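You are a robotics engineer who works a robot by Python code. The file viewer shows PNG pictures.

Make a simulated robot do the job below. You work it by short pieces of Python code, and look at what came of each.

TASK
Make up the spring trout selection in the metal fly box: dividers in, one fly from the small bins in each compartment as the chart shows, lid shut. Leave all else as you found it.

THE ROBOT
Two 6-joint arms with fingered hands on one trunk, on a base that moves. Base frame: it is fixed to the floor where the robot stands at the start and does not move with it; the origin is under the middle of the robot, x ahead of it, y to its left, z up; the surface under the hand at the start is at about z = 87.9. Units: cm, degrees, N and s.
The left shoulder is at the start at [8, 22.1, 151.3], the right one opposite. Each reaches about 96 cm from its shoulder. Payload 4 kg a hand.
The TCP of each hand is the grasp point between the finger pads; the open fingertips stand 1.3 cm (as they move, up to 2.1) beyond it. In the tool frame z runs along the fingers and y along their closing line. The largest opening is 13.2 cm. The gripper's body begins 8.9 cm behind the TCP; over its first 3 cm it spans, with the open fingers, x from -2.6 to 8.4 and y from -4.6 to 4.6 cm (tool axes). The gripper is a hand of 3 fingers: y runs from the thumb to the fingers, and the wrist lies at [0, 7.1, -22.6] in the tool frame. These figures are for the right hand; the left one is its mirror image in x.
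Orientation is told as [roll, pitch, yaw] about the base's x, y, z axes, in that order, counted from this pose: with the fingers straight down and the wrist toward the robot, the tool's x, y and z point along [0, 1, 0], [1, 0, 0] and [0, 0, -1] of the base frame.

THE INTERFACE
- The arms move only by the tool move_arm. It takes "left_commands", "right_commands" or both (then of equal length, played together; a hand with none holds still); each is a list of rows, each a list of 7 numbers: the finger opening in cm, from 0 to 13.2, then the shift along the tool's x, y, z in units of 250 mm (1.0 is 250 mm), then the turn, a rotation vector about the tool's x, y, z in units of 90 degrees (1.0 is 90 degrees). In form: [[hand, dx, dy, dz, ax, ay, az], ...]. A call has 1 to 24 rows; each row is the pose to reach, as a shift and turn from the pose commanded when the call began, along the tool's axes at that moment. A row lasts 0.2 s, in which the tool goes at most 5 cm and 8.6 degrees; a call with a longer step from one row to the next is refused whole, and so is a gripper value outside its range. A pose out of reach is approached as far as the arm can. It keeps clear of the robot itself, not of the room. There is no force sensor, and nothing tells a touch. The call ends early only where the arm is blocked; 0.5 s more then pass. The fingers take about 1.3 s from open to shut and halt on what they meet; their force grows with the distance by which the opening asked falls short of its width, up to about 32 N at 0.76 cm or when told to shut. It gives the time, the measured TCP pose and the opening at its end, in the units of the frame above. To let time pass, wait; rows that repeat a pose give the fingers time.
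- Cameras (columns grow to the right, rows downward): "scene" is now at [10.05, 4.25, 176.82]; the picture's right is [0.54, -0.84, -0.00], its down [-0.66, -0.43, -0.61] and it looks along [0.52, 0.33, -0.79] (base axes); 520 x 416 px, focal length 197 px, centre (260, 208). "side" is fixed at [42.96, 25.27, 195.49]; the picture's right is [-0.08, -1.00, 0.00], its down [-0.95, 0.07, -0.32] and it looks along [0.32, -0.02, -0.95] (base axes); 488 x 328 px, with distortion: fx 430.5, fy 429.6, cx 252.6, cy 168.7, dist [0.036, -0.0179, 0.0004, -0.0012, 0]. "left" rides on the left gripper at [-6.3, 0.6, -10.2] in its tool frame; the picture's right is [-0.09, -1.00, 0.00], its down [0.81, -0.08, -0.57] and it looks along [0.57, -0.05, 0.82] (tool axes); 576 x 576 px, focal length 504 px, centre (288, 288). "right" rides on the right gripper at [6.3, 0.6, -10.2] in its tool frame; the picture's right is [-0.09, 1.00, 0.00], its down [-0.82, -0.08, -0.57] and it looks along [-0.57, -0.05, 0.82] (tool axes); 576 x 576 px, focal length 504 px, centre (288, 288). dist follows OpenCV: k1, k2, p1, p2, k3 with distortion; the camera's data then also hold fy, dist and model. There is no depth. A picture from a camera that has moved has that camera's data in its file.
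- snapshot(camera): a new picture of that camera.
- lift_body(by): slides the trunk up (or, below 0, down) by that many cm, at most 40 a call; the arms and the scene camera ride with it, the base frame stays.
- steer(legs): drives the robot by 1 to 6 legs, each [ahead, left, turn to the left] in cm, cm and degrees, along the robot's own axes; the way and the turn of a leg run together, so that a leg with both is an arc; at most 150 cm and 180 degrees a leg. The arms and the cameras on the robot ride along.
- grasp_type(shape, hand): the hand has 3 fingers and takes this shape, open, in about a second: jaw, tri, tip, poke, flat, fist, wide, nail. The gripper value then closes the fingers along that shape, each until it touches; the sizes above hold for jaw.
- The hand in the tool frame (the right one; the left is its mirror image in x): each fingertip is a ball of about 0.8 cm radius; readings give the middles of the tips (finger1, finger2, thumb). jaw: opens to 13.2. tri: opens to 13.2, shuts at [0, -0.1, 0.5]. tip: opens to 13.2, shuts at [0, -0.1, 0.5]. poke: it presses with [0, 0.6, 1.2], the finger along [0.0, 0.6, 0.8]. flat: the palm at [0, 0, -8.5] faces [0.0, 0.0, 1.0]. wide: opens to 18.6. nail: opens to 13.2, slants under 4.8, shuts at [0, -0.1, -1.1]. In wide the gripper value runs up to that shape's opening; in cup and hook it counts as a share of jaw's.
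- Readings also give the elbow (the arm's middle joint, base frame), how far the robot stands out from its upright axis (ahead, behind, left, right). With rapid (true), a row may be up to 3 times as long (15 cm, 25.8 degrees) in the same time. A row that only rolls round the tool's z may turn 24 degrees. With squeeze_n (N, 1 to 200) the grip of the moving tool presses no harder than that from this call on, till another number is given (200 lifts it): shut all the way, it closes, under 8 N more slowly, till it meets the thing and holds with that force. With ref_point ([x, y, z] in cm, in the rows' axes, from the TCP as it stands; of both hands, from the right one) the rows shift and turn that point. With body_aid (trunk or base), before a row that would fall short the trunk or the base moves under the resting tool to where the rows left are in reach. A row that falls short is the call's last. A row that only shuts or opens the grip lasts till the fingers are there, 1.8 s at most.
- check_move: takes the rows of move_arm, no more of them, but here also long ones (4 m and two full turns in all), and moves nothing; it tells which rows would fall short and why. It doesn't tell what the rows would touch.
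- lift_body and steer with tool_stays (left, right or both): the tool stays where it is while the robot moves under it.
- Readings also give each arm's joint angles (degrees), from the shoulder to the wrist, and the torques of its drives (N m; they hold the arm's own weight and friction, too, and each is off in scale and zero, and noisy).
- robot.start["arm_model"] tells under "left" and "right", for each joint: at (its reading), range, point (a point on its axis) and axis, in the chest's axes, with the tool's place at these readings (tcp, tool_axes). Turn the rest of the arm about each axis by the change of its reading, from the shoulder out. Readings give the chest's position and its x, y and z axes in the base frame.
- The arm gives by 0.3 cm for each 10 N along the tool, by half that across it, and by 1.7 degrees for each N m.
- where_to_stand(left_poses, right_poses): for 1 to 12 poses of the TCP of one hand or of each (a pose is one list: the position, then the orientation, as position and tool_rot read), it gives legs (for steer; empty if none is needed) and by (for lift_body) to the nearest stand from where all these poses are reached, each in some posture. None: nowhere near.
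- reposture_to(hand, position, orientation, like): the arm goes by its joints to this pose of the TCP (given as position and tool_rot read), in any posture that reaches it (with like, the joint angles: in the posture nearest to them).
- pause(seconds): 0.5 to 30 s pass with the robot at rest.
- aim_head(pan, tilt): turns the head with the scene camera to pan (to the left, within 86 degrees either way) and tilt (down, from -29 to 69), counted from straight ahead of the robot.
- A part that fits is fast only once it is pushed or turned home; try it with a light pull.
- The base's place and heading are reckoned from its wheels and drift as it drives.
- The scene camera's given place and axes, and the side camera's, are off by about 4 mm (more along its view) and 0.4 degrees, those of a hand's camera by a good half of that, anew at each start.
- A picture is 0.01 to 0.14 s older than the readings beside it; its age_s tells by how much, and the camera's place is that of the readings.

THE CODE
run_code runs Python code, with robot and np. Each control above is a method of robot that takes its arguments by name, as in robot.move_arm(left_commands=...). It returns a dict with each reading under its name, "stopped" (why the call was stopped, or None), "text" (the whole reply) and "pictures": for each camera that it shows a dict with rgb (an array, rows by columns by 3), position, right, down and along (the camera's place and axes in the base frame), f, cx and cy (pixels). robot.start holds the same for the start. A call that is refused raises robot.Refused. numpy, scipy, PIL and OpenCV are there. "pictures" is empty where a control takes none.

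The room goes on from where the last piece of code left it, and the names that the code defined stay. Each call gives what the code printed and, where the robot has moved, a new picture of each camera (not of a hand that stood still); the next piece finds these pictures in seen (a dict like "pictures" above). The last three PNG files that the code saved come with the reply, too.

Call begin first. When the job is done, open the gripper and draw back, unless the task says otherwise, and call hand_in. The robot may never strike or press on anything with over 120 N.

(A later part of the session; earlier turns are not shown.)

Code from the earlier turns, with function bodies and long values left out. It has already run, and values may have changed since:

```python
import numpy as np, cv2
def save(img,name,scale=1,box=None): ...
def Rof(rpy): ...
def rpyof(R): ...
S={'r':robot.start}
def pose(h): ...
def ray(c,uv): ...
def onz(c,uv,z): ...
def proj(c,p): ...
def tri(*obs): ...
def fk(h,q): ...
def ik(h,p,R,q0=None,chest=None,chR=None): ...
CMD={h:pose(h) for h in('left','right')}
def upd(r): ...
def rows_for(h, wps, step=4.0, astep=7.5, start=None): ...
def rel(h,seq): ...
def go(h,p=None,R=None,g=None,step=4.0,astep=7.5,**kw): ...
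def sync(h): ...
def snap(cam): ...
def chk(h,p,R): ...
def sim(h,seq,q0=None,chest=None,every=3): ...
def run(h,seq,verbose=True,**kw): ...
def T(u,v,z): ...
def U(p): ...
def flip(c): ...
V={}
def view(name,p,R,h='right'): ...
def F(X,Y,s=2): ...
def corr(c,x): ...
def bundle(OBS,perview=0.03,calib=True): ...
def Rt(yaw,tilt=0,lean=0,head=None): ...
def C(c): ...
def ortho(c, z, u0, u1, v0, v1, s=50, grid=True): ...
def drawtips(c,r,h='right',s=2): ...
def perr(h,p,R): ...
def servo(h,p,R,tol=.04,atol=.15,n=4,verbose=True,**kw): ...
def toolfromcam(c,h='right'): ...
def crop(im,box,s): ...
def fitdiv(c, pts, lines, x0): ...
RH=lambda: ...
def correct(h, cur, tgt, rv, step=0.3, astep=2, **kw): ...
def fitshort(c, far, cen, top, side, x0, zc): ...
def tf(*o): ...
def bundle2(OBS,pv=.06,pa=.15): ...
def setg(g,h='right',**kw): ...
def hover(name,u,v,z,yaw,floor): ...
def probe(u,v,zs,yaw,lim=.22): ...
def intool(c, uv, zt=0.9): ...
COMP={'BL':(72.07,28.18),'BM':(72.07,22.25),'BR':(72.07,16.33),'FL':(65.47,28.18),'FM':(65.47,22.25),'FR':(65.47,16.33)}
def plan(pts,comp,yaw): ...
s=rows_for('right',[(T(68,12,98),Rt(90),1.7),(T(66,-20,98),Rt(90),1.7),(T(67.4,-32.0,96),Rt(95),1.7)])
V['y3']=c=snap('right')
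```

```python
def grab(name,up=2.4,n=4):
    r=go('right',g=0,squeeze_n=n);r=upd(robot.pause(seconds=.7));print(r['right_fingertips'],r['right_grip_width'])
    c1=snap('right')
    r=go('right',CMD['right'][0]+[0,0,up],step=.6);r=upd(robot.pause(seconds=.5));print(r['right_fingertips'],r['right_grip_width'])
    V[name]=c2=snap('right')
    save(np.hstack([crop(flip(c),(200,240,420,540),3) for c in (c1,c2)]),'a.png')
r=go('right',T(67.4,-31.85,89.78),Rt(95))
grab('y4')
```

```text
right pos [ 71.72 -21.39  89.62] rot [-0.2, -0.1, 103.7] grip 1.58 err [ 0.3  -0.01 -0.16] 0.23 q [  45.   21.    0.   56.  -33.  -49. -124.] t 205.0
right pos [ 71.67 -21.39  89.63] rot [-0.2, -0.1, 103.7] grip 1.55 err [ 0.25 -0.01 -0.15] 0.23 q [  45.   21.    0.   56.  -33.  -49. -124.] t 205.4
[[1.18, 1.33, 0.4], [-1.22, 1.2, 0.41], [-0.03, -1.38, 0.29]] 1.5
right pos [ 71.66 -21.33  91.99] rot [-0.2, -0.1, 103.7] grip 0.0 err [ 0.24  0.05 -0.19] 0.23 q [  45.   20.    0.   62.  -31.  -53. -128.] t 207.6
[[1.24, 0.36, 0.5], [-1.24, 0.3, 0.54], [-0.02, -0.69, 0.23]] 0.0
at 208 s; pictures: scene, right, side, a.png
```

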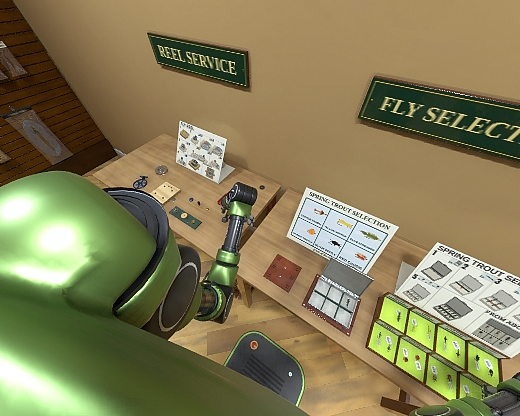

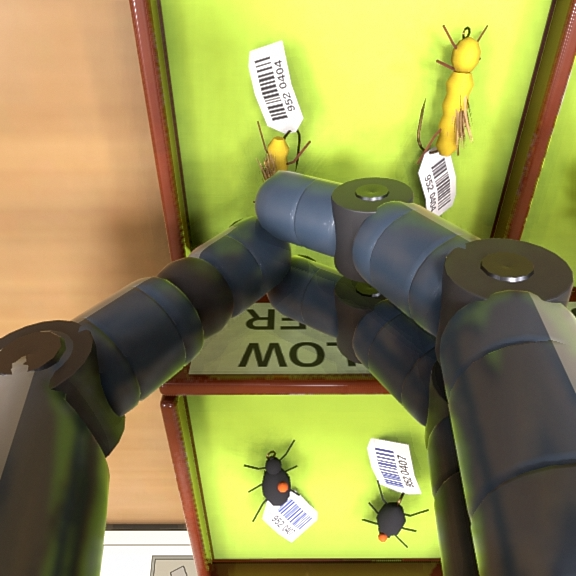

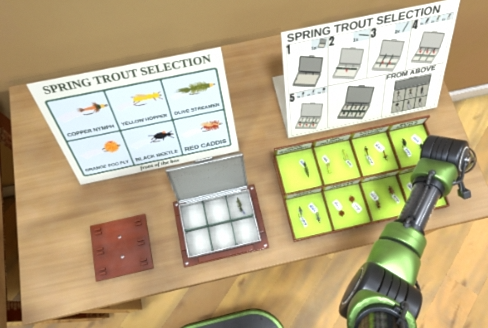

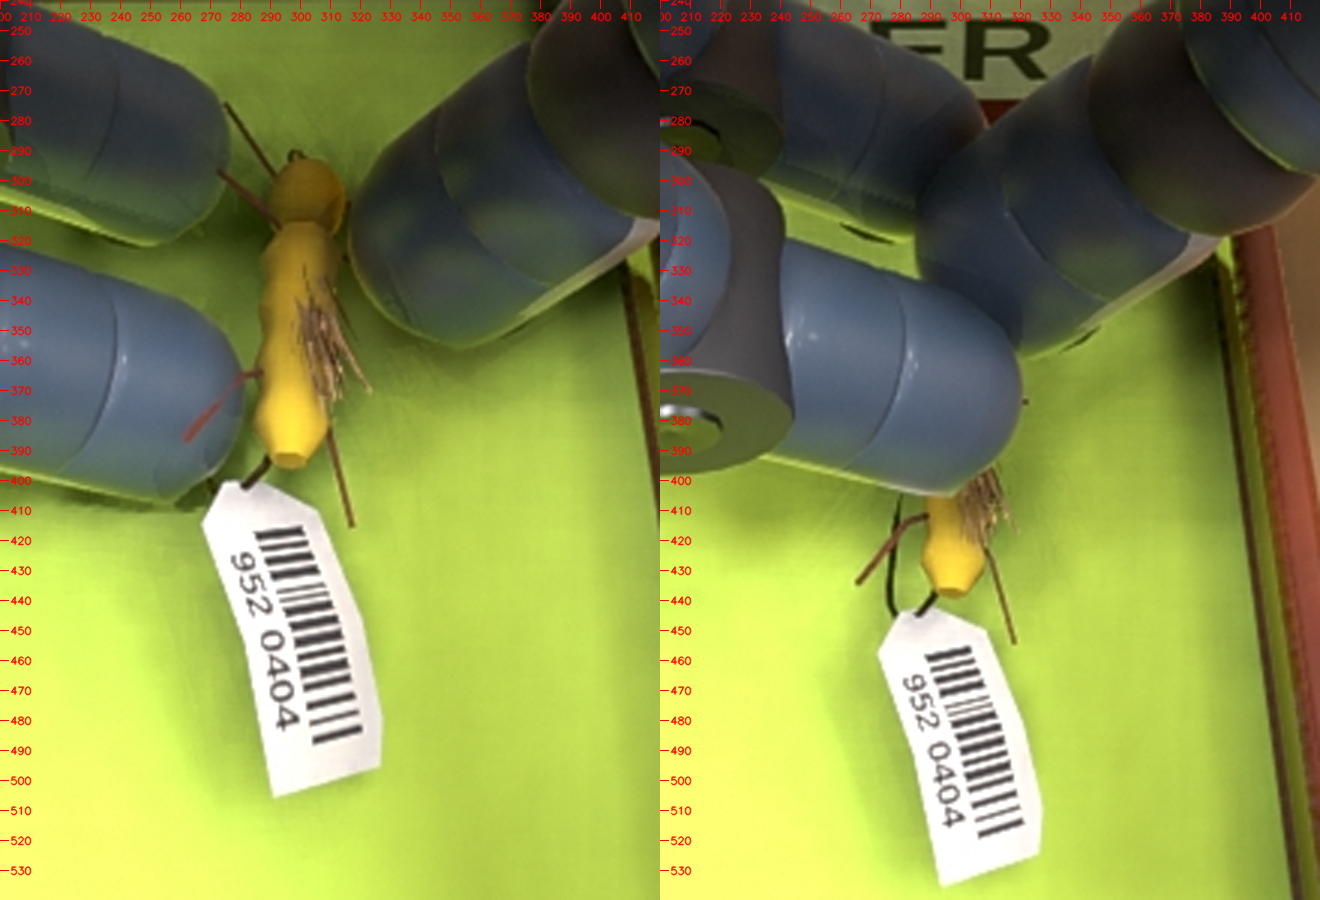

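```python
setg(1.5)
hover('y5',67.4,-31.85,91.5,92,88.3)
```

```text
right pos [ 71.58 -21.34  91.2 ] rot [0.0, -0.1, 100.9] grip 1.55 err [ 0.16  0.04 -0.3 ] 0.29 q [  45.   21.    0.   60.  -33.  -54. -124.] t 209.8
[[1.19, 1.53, 0.49], [-1.19, 1.56, 0.55], [-0.04, -1.65, 0.39]]
at 210 s; pictures: scene, right, side, a.png
```

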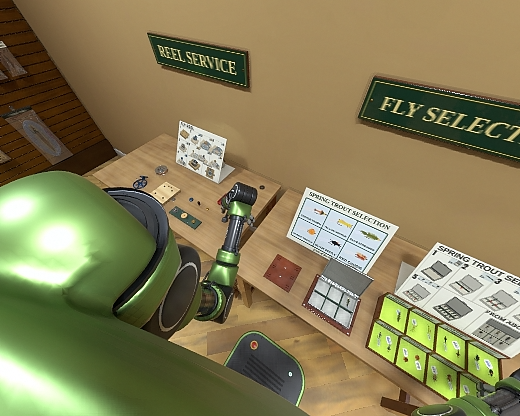

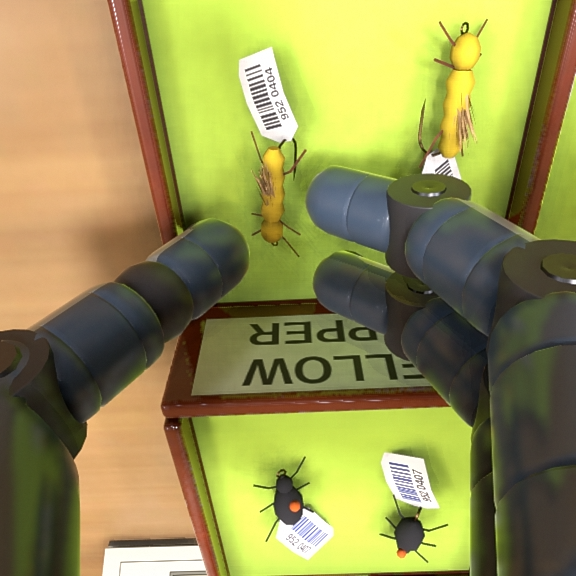

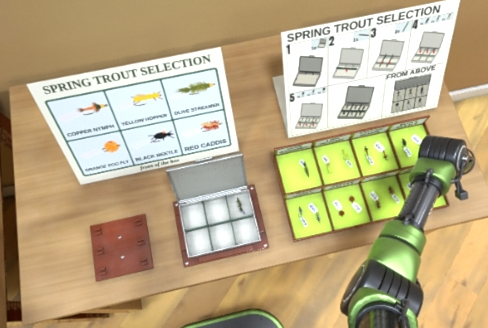

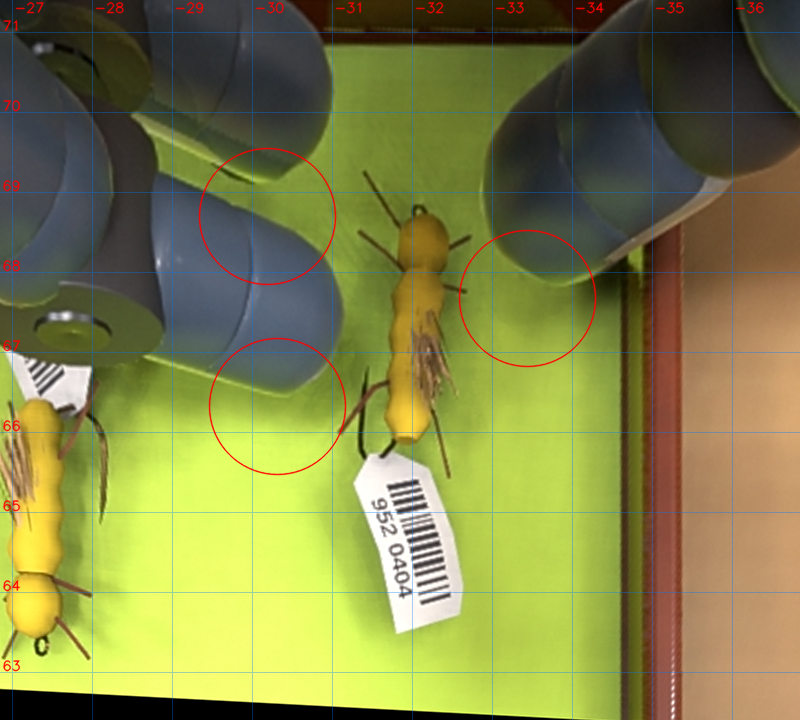

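```python
r=go('right',T(67.1,-31.88,90.6),Rt(87),g=1.2,step=.5)
r=probe(67.1,-31.88,[90.25,90.0],87,lim=.05)
c0=snap('right')
def shut(n=4):
    r=go('right',g=0,squeeze_n=n,verbose=False);last=r['right_grip_width']
    for k in range(4):
        r=upd(robot.pause(seconds=.6));print(r['right_fingertips'],r['right_grip_width'])
        if abs(r['right_grip_width']-last)<.05 and k:break
        last=r['right_grip_width']
shut(5)
c1=snap('right');save(np.hstack([crop(flip(c),(200,240,420,540),3) for c in (c0,c1)]),'a.png')
```

```text
right pos [ 71.41 -21.44  90.54] rot [-0.1, -0.2, 95.9] grip 1.03 err [ 0.29  0.01 -0.06] 0.35 q [  45.   22.    0.   57.  -36.  -55. -117.] t 211.2
90.25 [ 67.35 -31.88  89.92] [-1.74, 16.34, 1.32, 8.55, -0.04, 0.63, 0.49] [0.61, 0.62, 0.4]
90.0 [ 67.31 -31.95  89.85] [-1.05, 16.29, 1.4, 9.34, 0.1, 0.54, 0.39] [0.61, 0.62, 0.4]
[[1.23, 1.0, 0.46], [-1.26, 1.04, 0.48], [0.0, -1.17, 0.39]] 0.47
[[1.23, 1.0, 0.46], [-1.26, 1.04, 0.48], [0.0, -1.17, 0.39]] 0.47
at 215 s; pictures: scene, right, side, a.png
```

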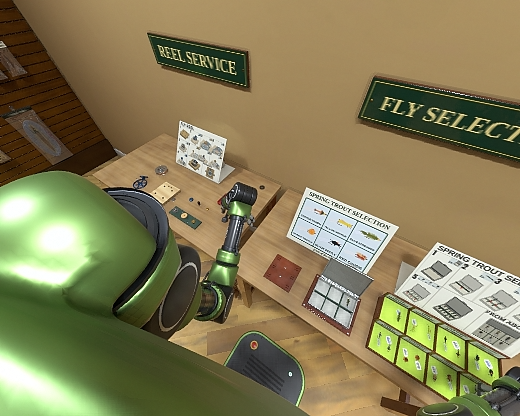

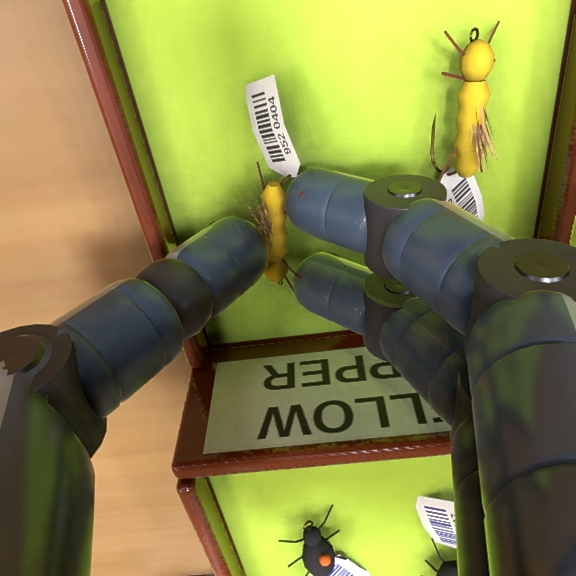

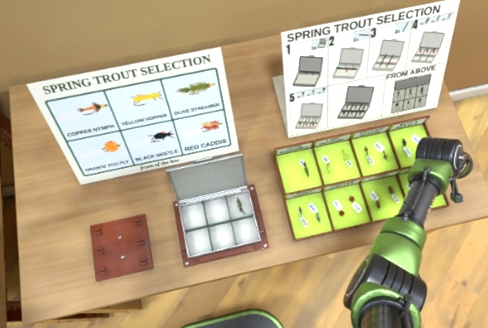

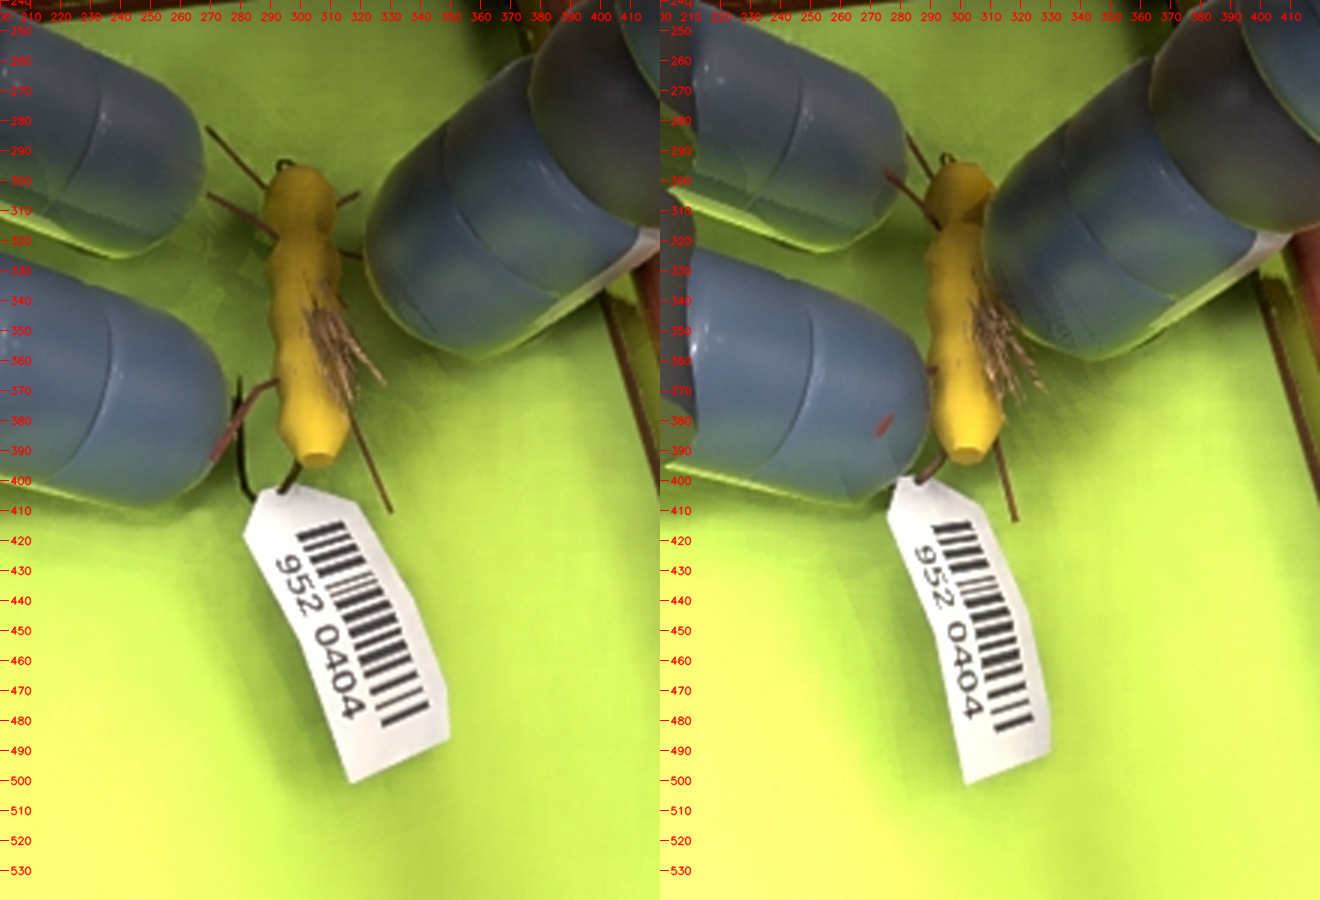

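```python
def lift(name,up=2.0):
    r=go('right',CMD['right'][0]+[0,0,.6],step=.2,verbose=False);c1=snap('right')
    r=go('right',CMD['right'][0]+[0,0,up-.6],step=.5);r=upd(robot.pause(seconds=.6));print(r['right_fingertips'],r['right_grip_width'])
    V[name]=c2=snap('right')
    save(np.hstack([crop(flip(c),(200,240,420,540),3) for c in (c1,c2)]),'a.png')
lift('y6')
```

```text
right pos [ 71.29 -21.48  91.79] rot [-0.1, -0.1, 96.0] grip 0.49 err [ 0.17 -0.03 -0.21] 0.4 q [  45.   21.    0.   60.  -34.  -57. -119.] t 216.8
[[1.23, 1.0, 0.46], [-1.22, 0.91, 0.45], [0.01, -1.13, 0.38]] 0.49
at 217 s; pictures: scene, right, side, a.png
```

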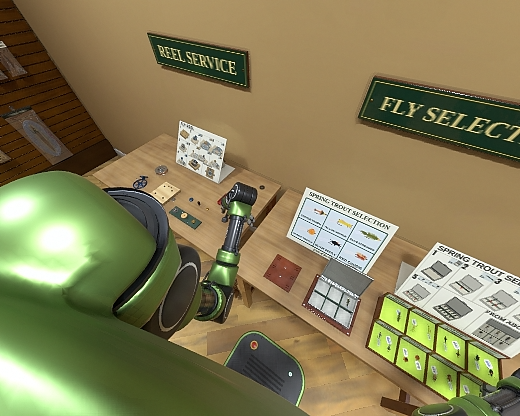

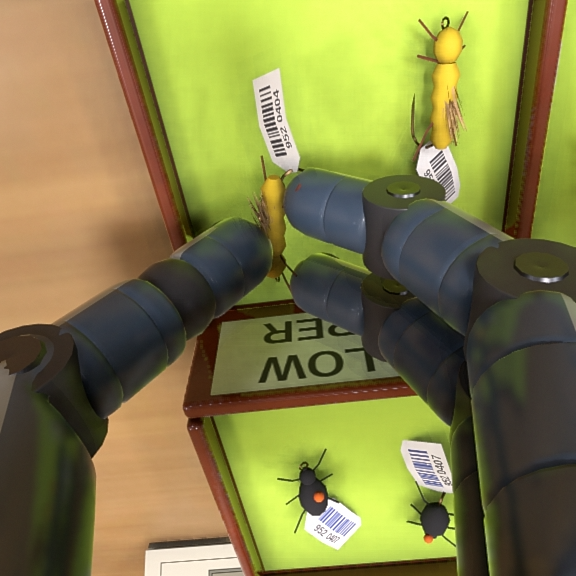

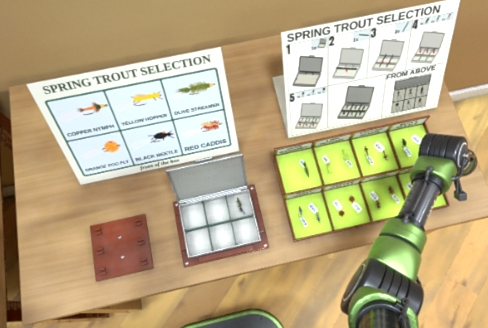

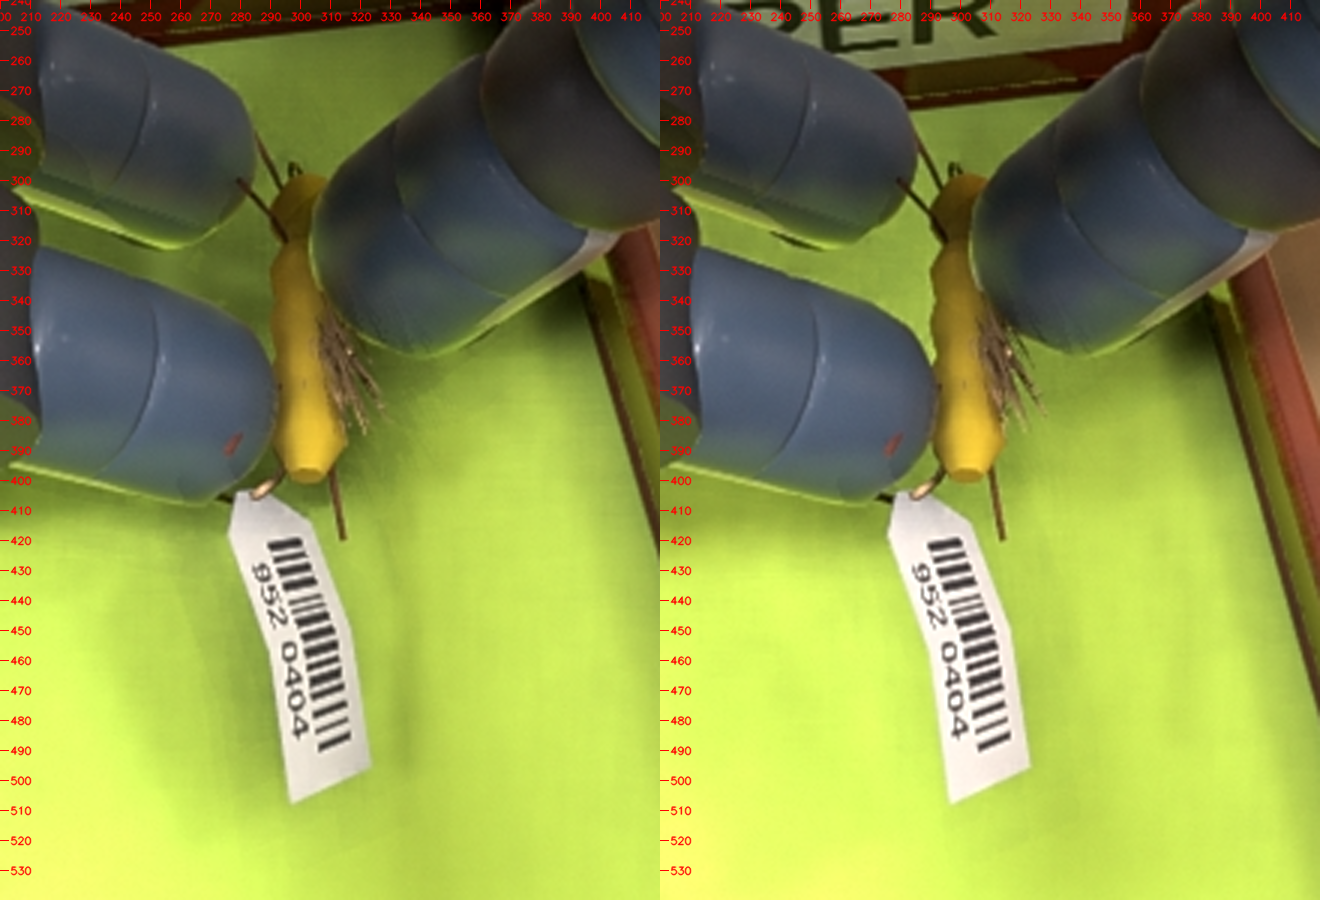

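```python
def carry(name,pix,comp,yaw,umax=73.0,via=()):
    pts=[intool(V[name],uv,z) for uv,z in pix];print(np.array(pts))
    u,v=plan(pts,comp,yaw);print('ideal',u,v)
    v=v*.4+COMP[comp][1]*.6;u=min(u-.1,umax)
    p,R=CMD['right'];q=U(p)
    wp=[(T(q[0]-.5,q[1],max(q[2],94.3)),R,0)]+[(T(*a),Rt(yaw),0) for a in via]+[(T(min(u-1,70.5),v,94.2),Rt(yaw),0),(T(u,v,92.3),Rt(yaw),0)]
    s=rows_for('right',wp,step=2,astep=4);qq=None
    for a,b,g in s[::3]:
        qq,e=ik('right',a,b,qq)
        if e>.1:print('IK fail',U(a),qq);return
    r=run('right',s);r=upd(robot.pause(seconds=.5));print(r['right_grip_width'])
    V[name+'c']=c=snap('right');save(flip(c),'a.png',2);return u,v
uv=carry('y6',[((298,294),1.1),((297,508),1.0),((323,496),0.9)],'BM',92,via=[(66,-20,94.5),(67,10,94.5)])
```

```text
[[-1.41 -0.08  1.1 ]
 [ 4.05  0.5   1.  ]
 [ 3.89 -0.06  0.9 ]]
extent u 5.473352494442034 v 0.5559533300241571 mid [-1.33  0.08 -1.  ]
ideal 73.39890220710083 22.165900498561257
right pos [68.95 32.96 92.19] rot [-0.1, -0.3, 100.8] grip 0.4 err [ 0.11  0.04 -0.11] 0.36 q [ -24.   11.    0.   74.  -37. -101.  -70.] t 225.9
0.4
at 226 s; pictures: scene, right, side, a.png
```

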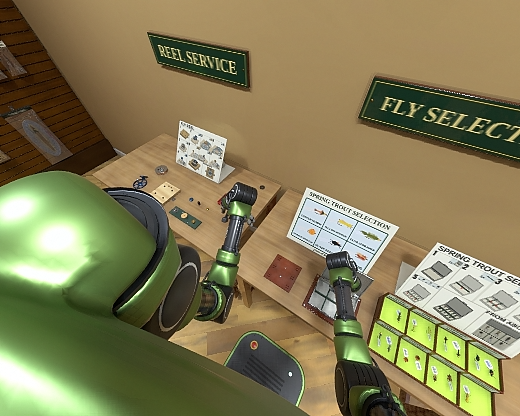

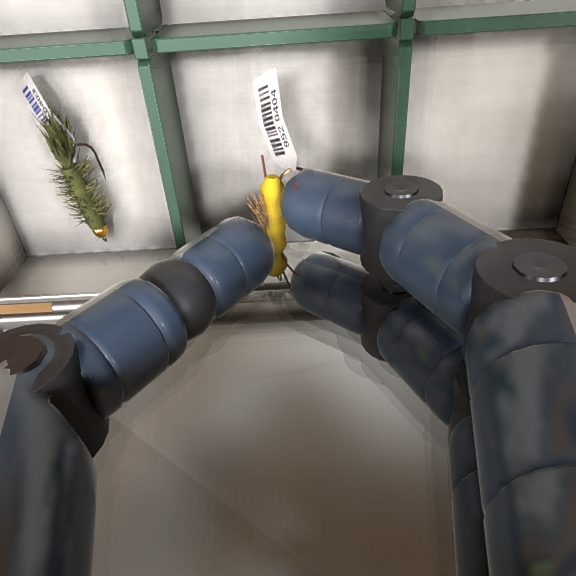

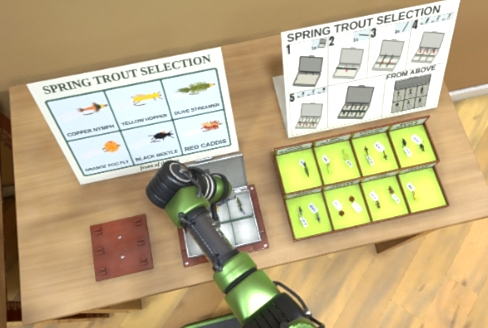

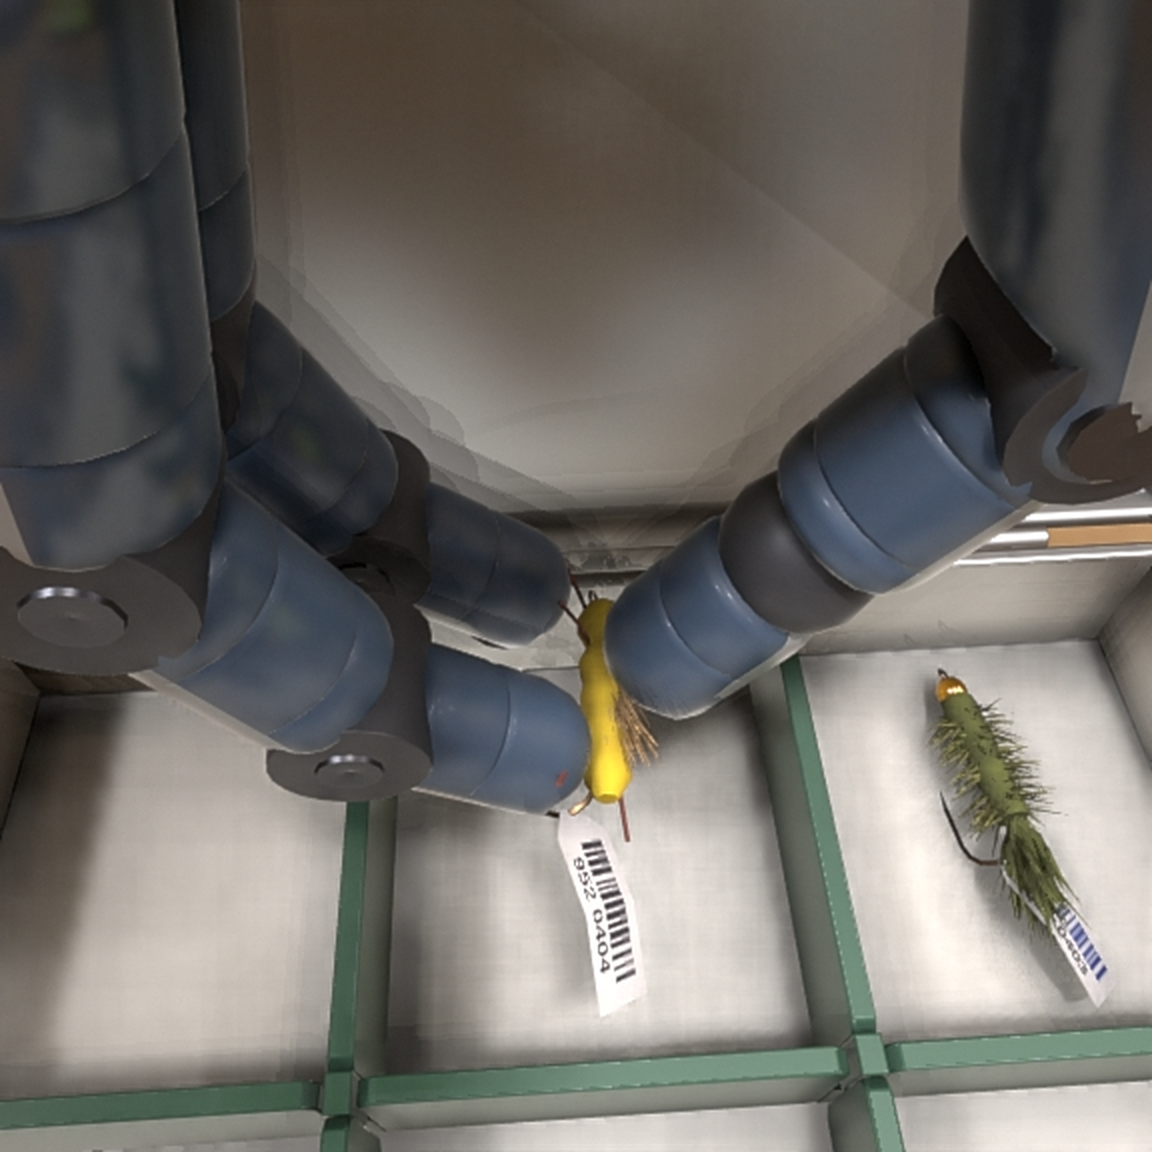

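```python
def place(u,v,yaw,g=1.2,zs=(91.7,91.35,91.1)):
    r=probe(u,v,zs,yaw,lim=.12)
    c1=snap('right')
    r=go('right',CMD['right'][0]+[0,0,.15],g=g);r=upd(robot.pause(seconds=1.0));print(r['right_fingertips'],r['right_grip_width'])
    c2=snap('right')
    r=go('right',T(u-.4,v,94.5),Rt(yaw),step=1)
    c3=snap('right')
    save(np.hstack([flip(c) for c in (c1,c2)]),'a.png');save(flip(c3),'b.png',1.7)
place(73.1,22.25,92)
```

```text
91.7 [73.25 22.32 91.58] [-2.78, 12.52, 2.17, 8.3, -0.1, 0.2, 0.47] [0.48, 0.48, 0.43]
91.35 [73.27 22.27 91.39] [-2.51, 12.75, 1.75, 8.67, 0.09, 0.26, 0.42] [0.48, 0.48, 0.43]
91.1 [73.18 22.27 91.05] [-2.04, 12.82, 1.48, 7.83, -0.08, 0.42, 0.55] [0.48, 0.48, 0.43]
right pos [68.95 32.98 91.16] rot [-0.1, -0.3, 100.8] grip 0.85 err [ 0.02  0.01 -0.09] 0.36 q [-24.  12.   0.  72. -37. -99. -68.] t 229.4
[[1.24, 1.32, 0.46], [-1.14, 1.38, 0.49], [-0.08, -1.4, 0.36]] 1.16
right pos [68.76 32.97 94.47] rot [-0.1, -0.3, 100.8] grip 1.16 err [ 0.22  0.06 -0.03] 0.36 q [ -24.   11.    0.   79.  -37. -104.  -72.] t 231.7
at 232 s; pictures: scene, right, side, a.png, b.png
```

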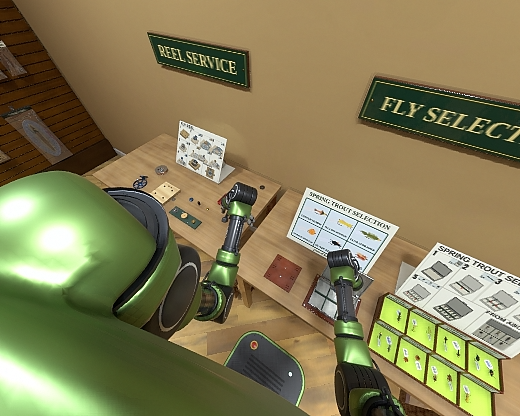

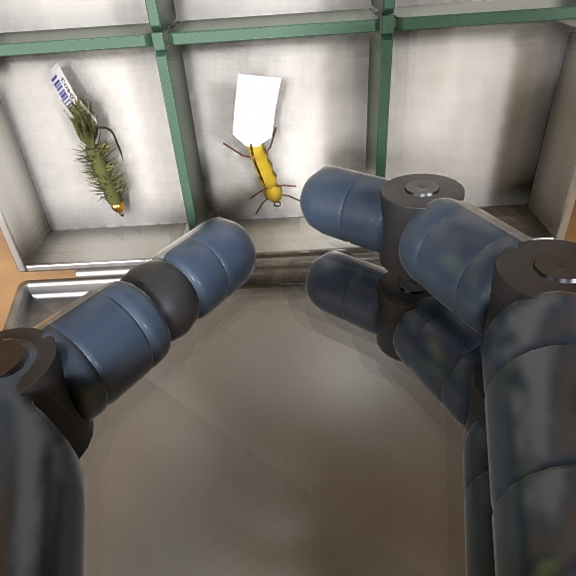

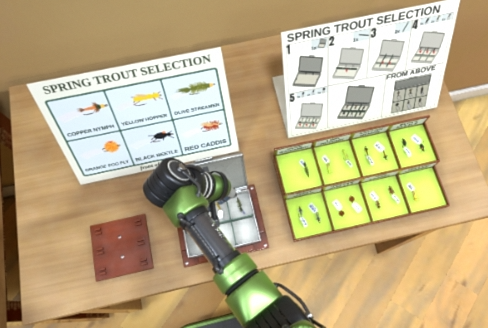

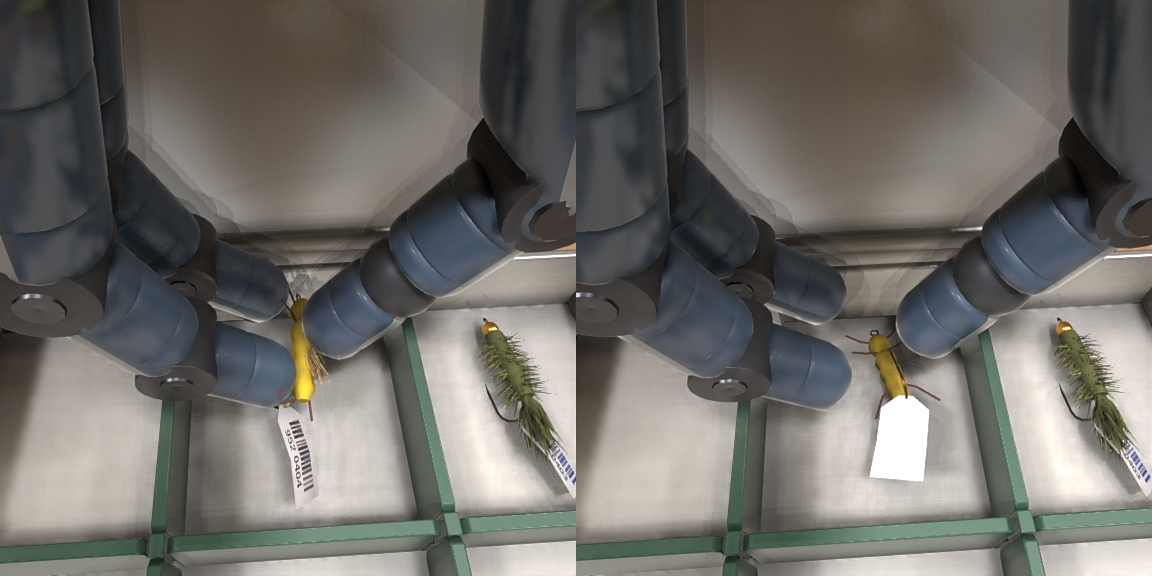

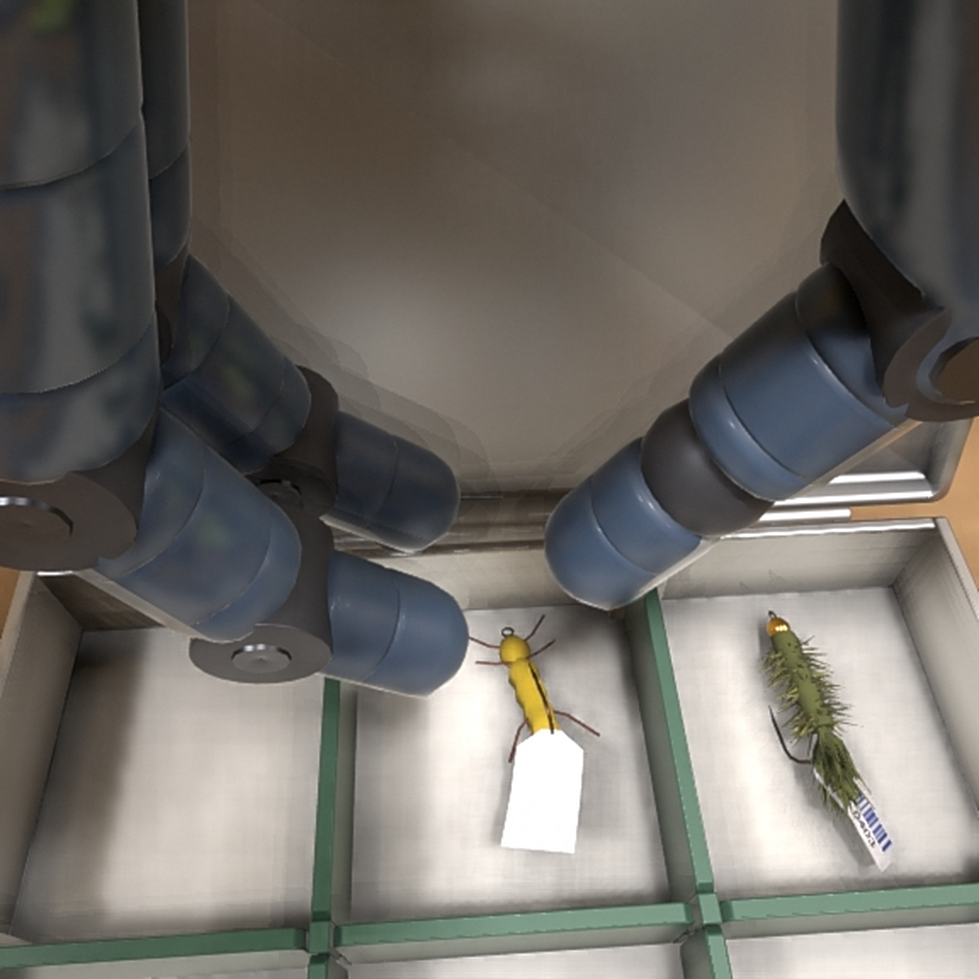

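```python
s=rows_for('right',[(T(68,18,98),Rt(90),1.3),(T(70,-10,99),Rt(90),1.3),(T(78.2,-18.0,97.5),Rt(87),1.3)]);r=run('right',s)
hover('n1',78.2,-18.0,95.0,87,91.5)
```

```text
right pos [80.05 -5.96 97.35] rot [0.1, 0.1, 96.0] grip 1.32 err [ 0.03  0.1  -0.15] 0.4 q [  25.   21.    0.   69.  -38.  -77. -107.] t 235.6
right pos [80.21 -5.89 94.71] rot [0.1, 0.0, 95.8] grip 1.32 err [ 0.19  0.17 -0.29] 0.2 q [  25.   22.    0.   64.  -39.  -73. -104.] t 237.4
[[1.24, 1.32, 0.46], [-1.14, 1.38, 0.49], [-0.03, -1.55, 0.39]]
at 238 s; pictures: scene, right, side, a.png
```

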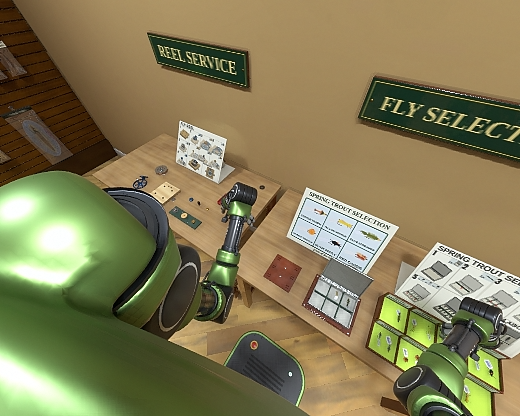

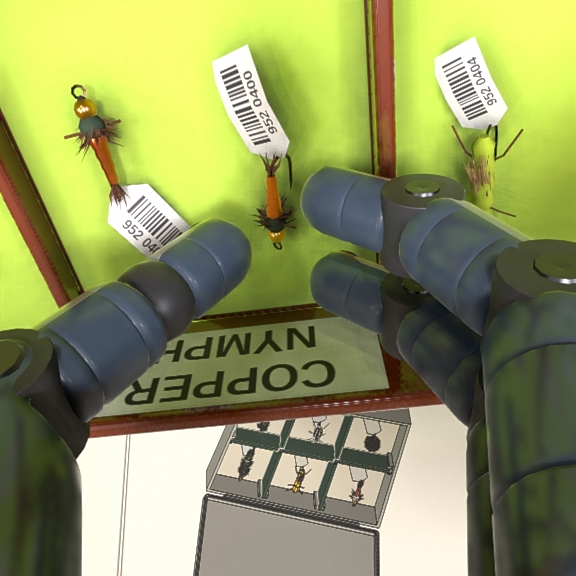

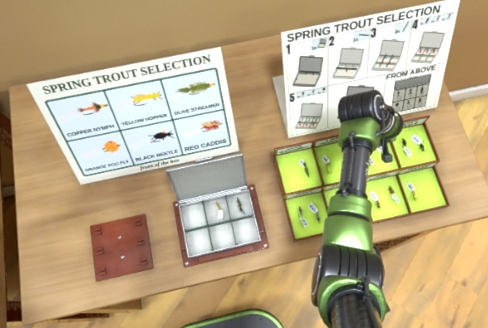

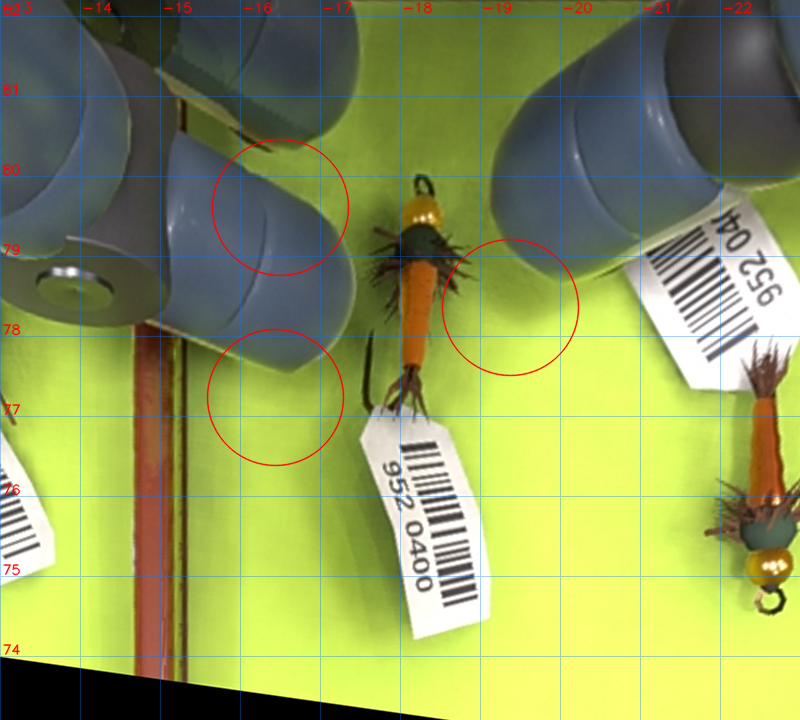

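```python
r=go('right',T(78.35,-18.25,94),Rt(87),step=.5)
r=probe(78.35,-18.25,[93.65,93.45,93.3,93.15,93.0],87,lim=-.02)
c0=snap('right');save(crop(flip(c0),(200,240,420,540),3),'a.png')
```

```text
right pos [80.38 -6.21 93.94] rot [0.2, 0.2, 95.8] grip 1.32 err [ 0.18  0.08 -0.06] 0.33 q [  25.   23.    0.   60.  -39.  -71. -103.] t 239.0
93.65 [ 78.57 -18.17  93.56] [-2.07, 15.93, 1.92, 9.19, -0.25, 0.53, 0.45] [0.46, 0.49, 0.39]
93.45 [ 78.41 -18.36  93.43] [-2.5, 17.06, 2.18, 8.84, -0.22, 0.51, 0.54] [0.46, 0.49, 0.39]
at 240 s; pictures: scene, right, side, a.png
```

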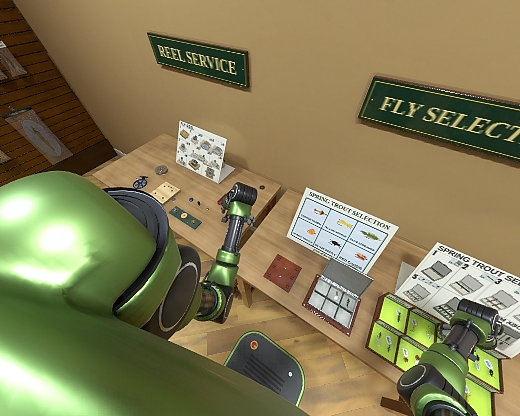

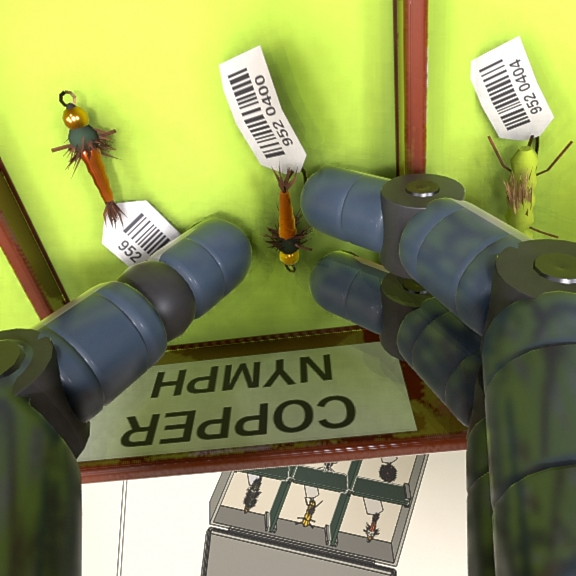

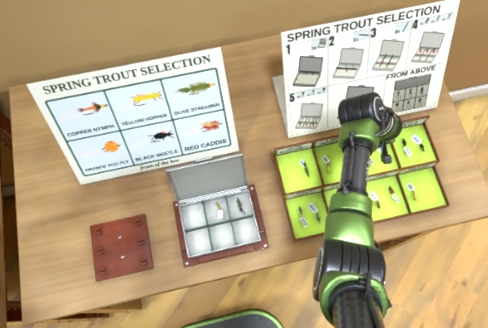

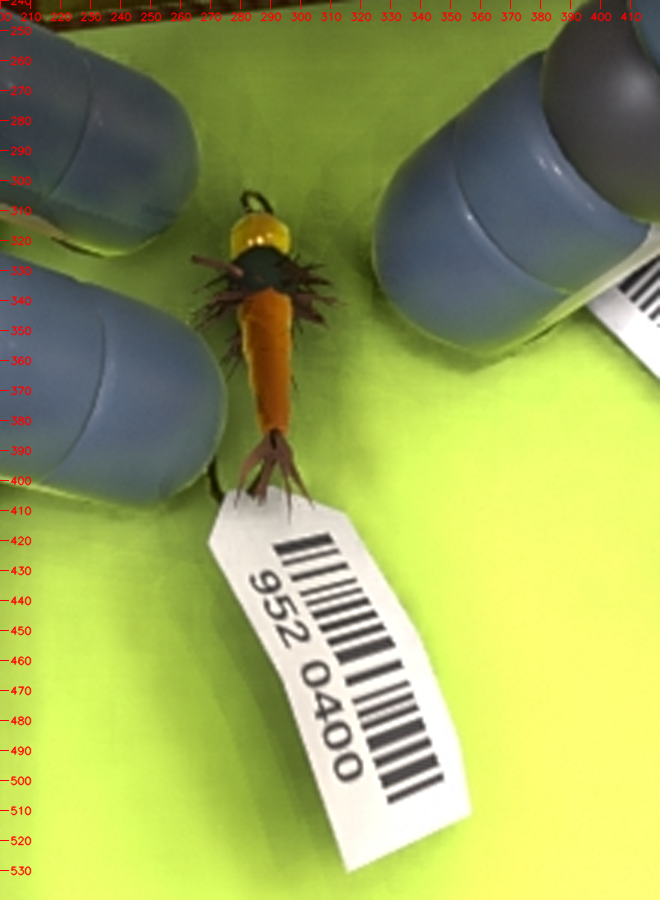

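```python
r=probe(78.35,-18.05,[93.35,93.2,93.05],87,lim=.1)
c0=snap('right');save(crop(flip(c0),(200,240,420,540),3),'a.png')
```

```text
93.35 [ 78.46 -17.93  93.2 ] [-2.9, 16.41, 1.09, 9.63, -0.23, 0.4, 0.46] [0.46, 0.49, 0.39]
93.2 [ 78.49 -17.88  93.19] [-0.87, 14.94, 2.75, 8.51, 0.12, 0.6, 0.56] [0.46, 0.49, 0.39]
93.05 [ 78.48 -17.89  93.18] [-3.3, 14.84, 1.47, 7.74, 0.15, 0.5, 0.6] [0.46, 0.49, 0.39]
at 242 s; pictures: scene, side, a.png
```

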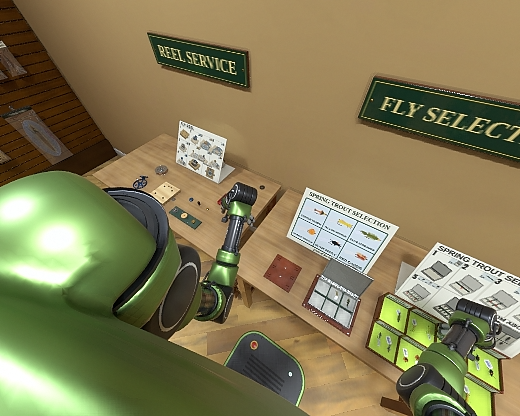

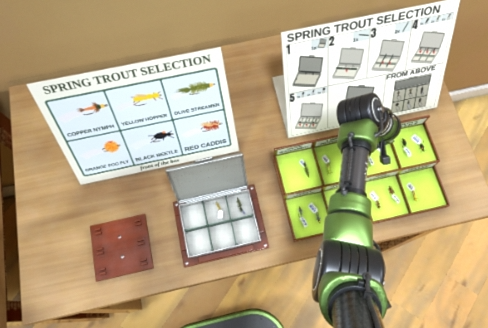

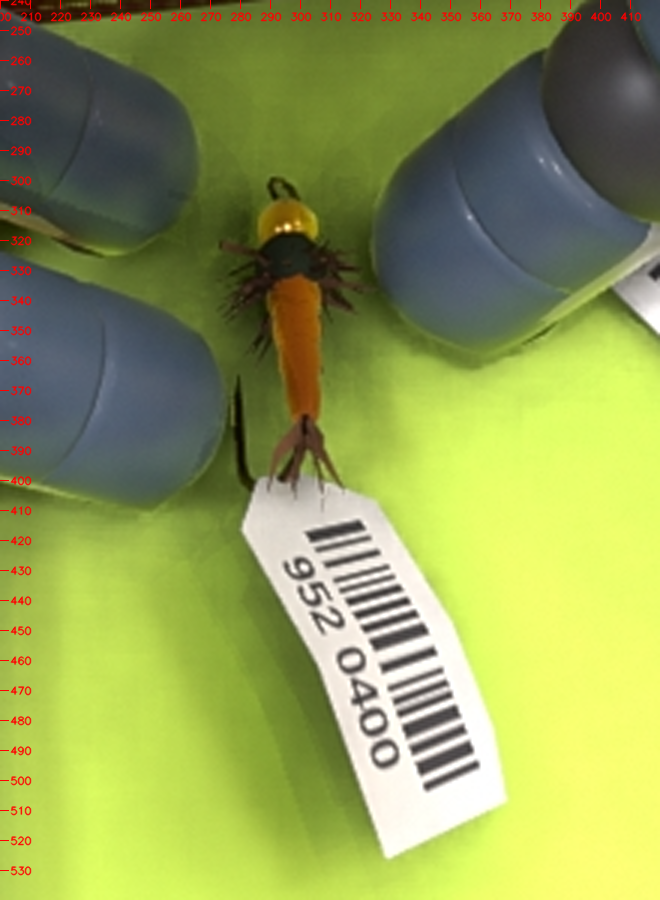

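```python
r=go('right',T(78.35,-18.05,93.38),Rt(87))
shut(5)
c1=snap('right');save(np.hstack([crop(flip(c),(200,240,420,540),3) for c in (c0,c1)]),'a.png')
```

```text
right pos [80.24 -5.9  93.21] rot [0.2, 0.0, 95.7] grip 1.36 err [ 0.07  0.19 -0.17] 0.21 q [  25.   23.    0.   60.  -40.  -70. -102.] t 242.2
[[1.12, 0.95, 0.63], [-1.18, 0.72, 0.46], [0.0, -1.03, 0.26]] 0.37
[[1.12, 0.95, 0.63], [-1.18, 0.72, 0.46], [0.0, -1.03, 0.26]] 0.37
at 244 s; pictures: scene, right, side, a.png
```

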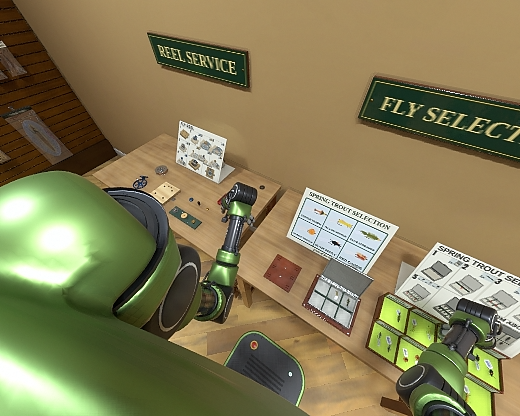

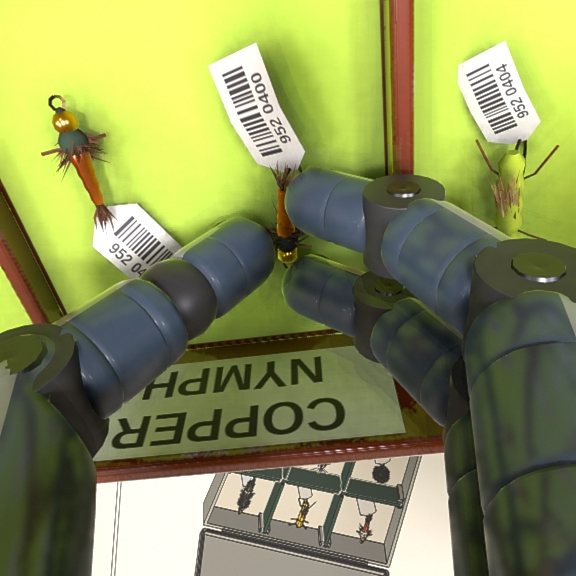

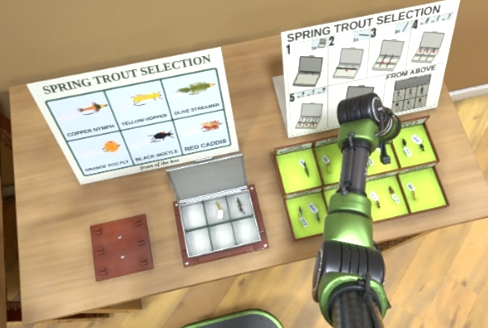

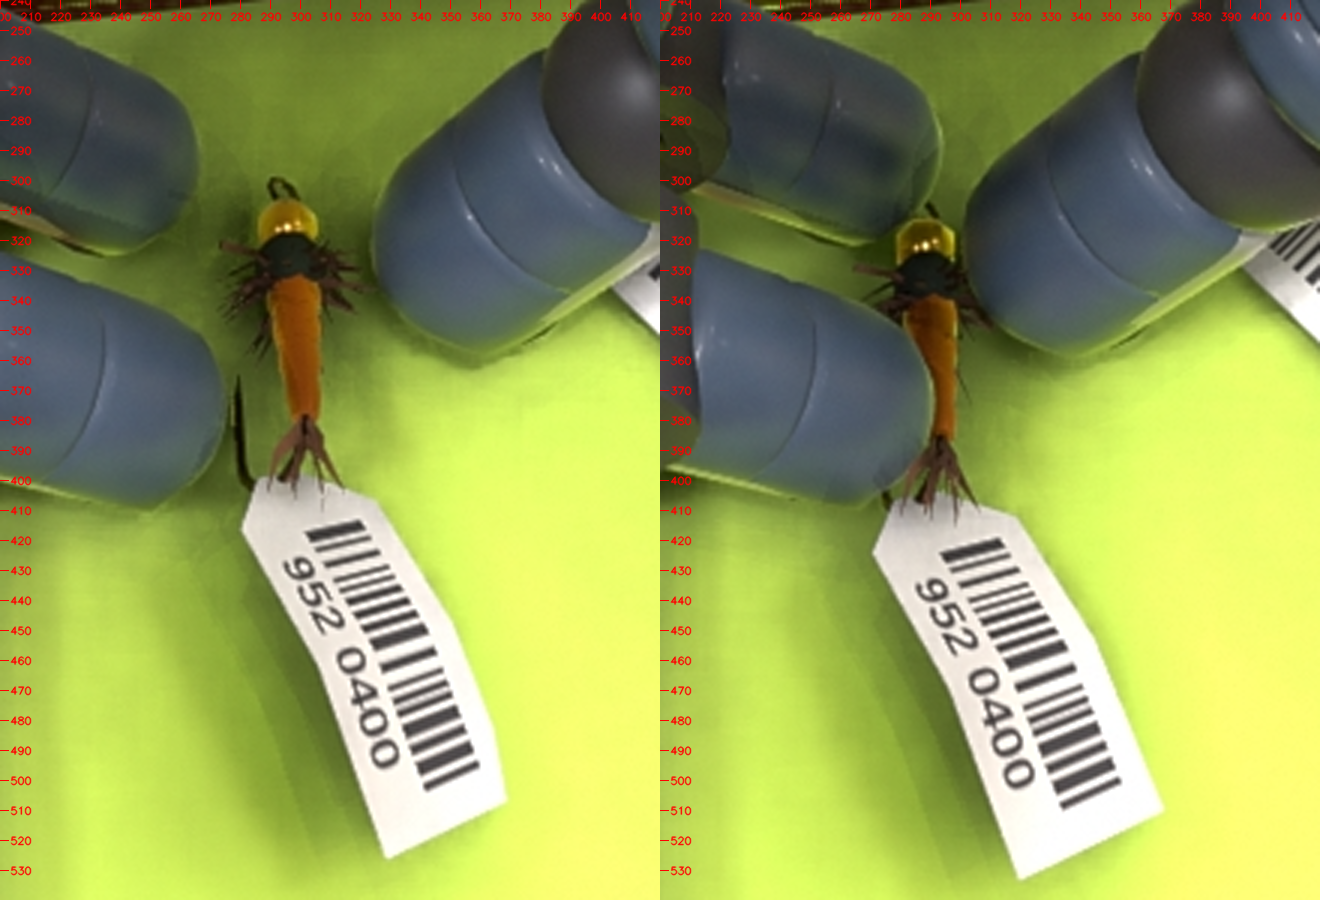

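```python
lift('n2')
```

```text
right pos [80.2  -6.08 95.22] rot [0.2, 0.0, 95.8] grip 0.24 err [ 0.03  0.01 -0.16] 0.26 q [  25.   22.    0.   64.  -39.  -73. -104.] t 246.5
[[1.24, 0.8, 0.51], [-1.22, 0.55, 0.43], [0.0, -0.86, 0.26]] 0.24
at 247 s; pictures: scene, right, side, a.png
```

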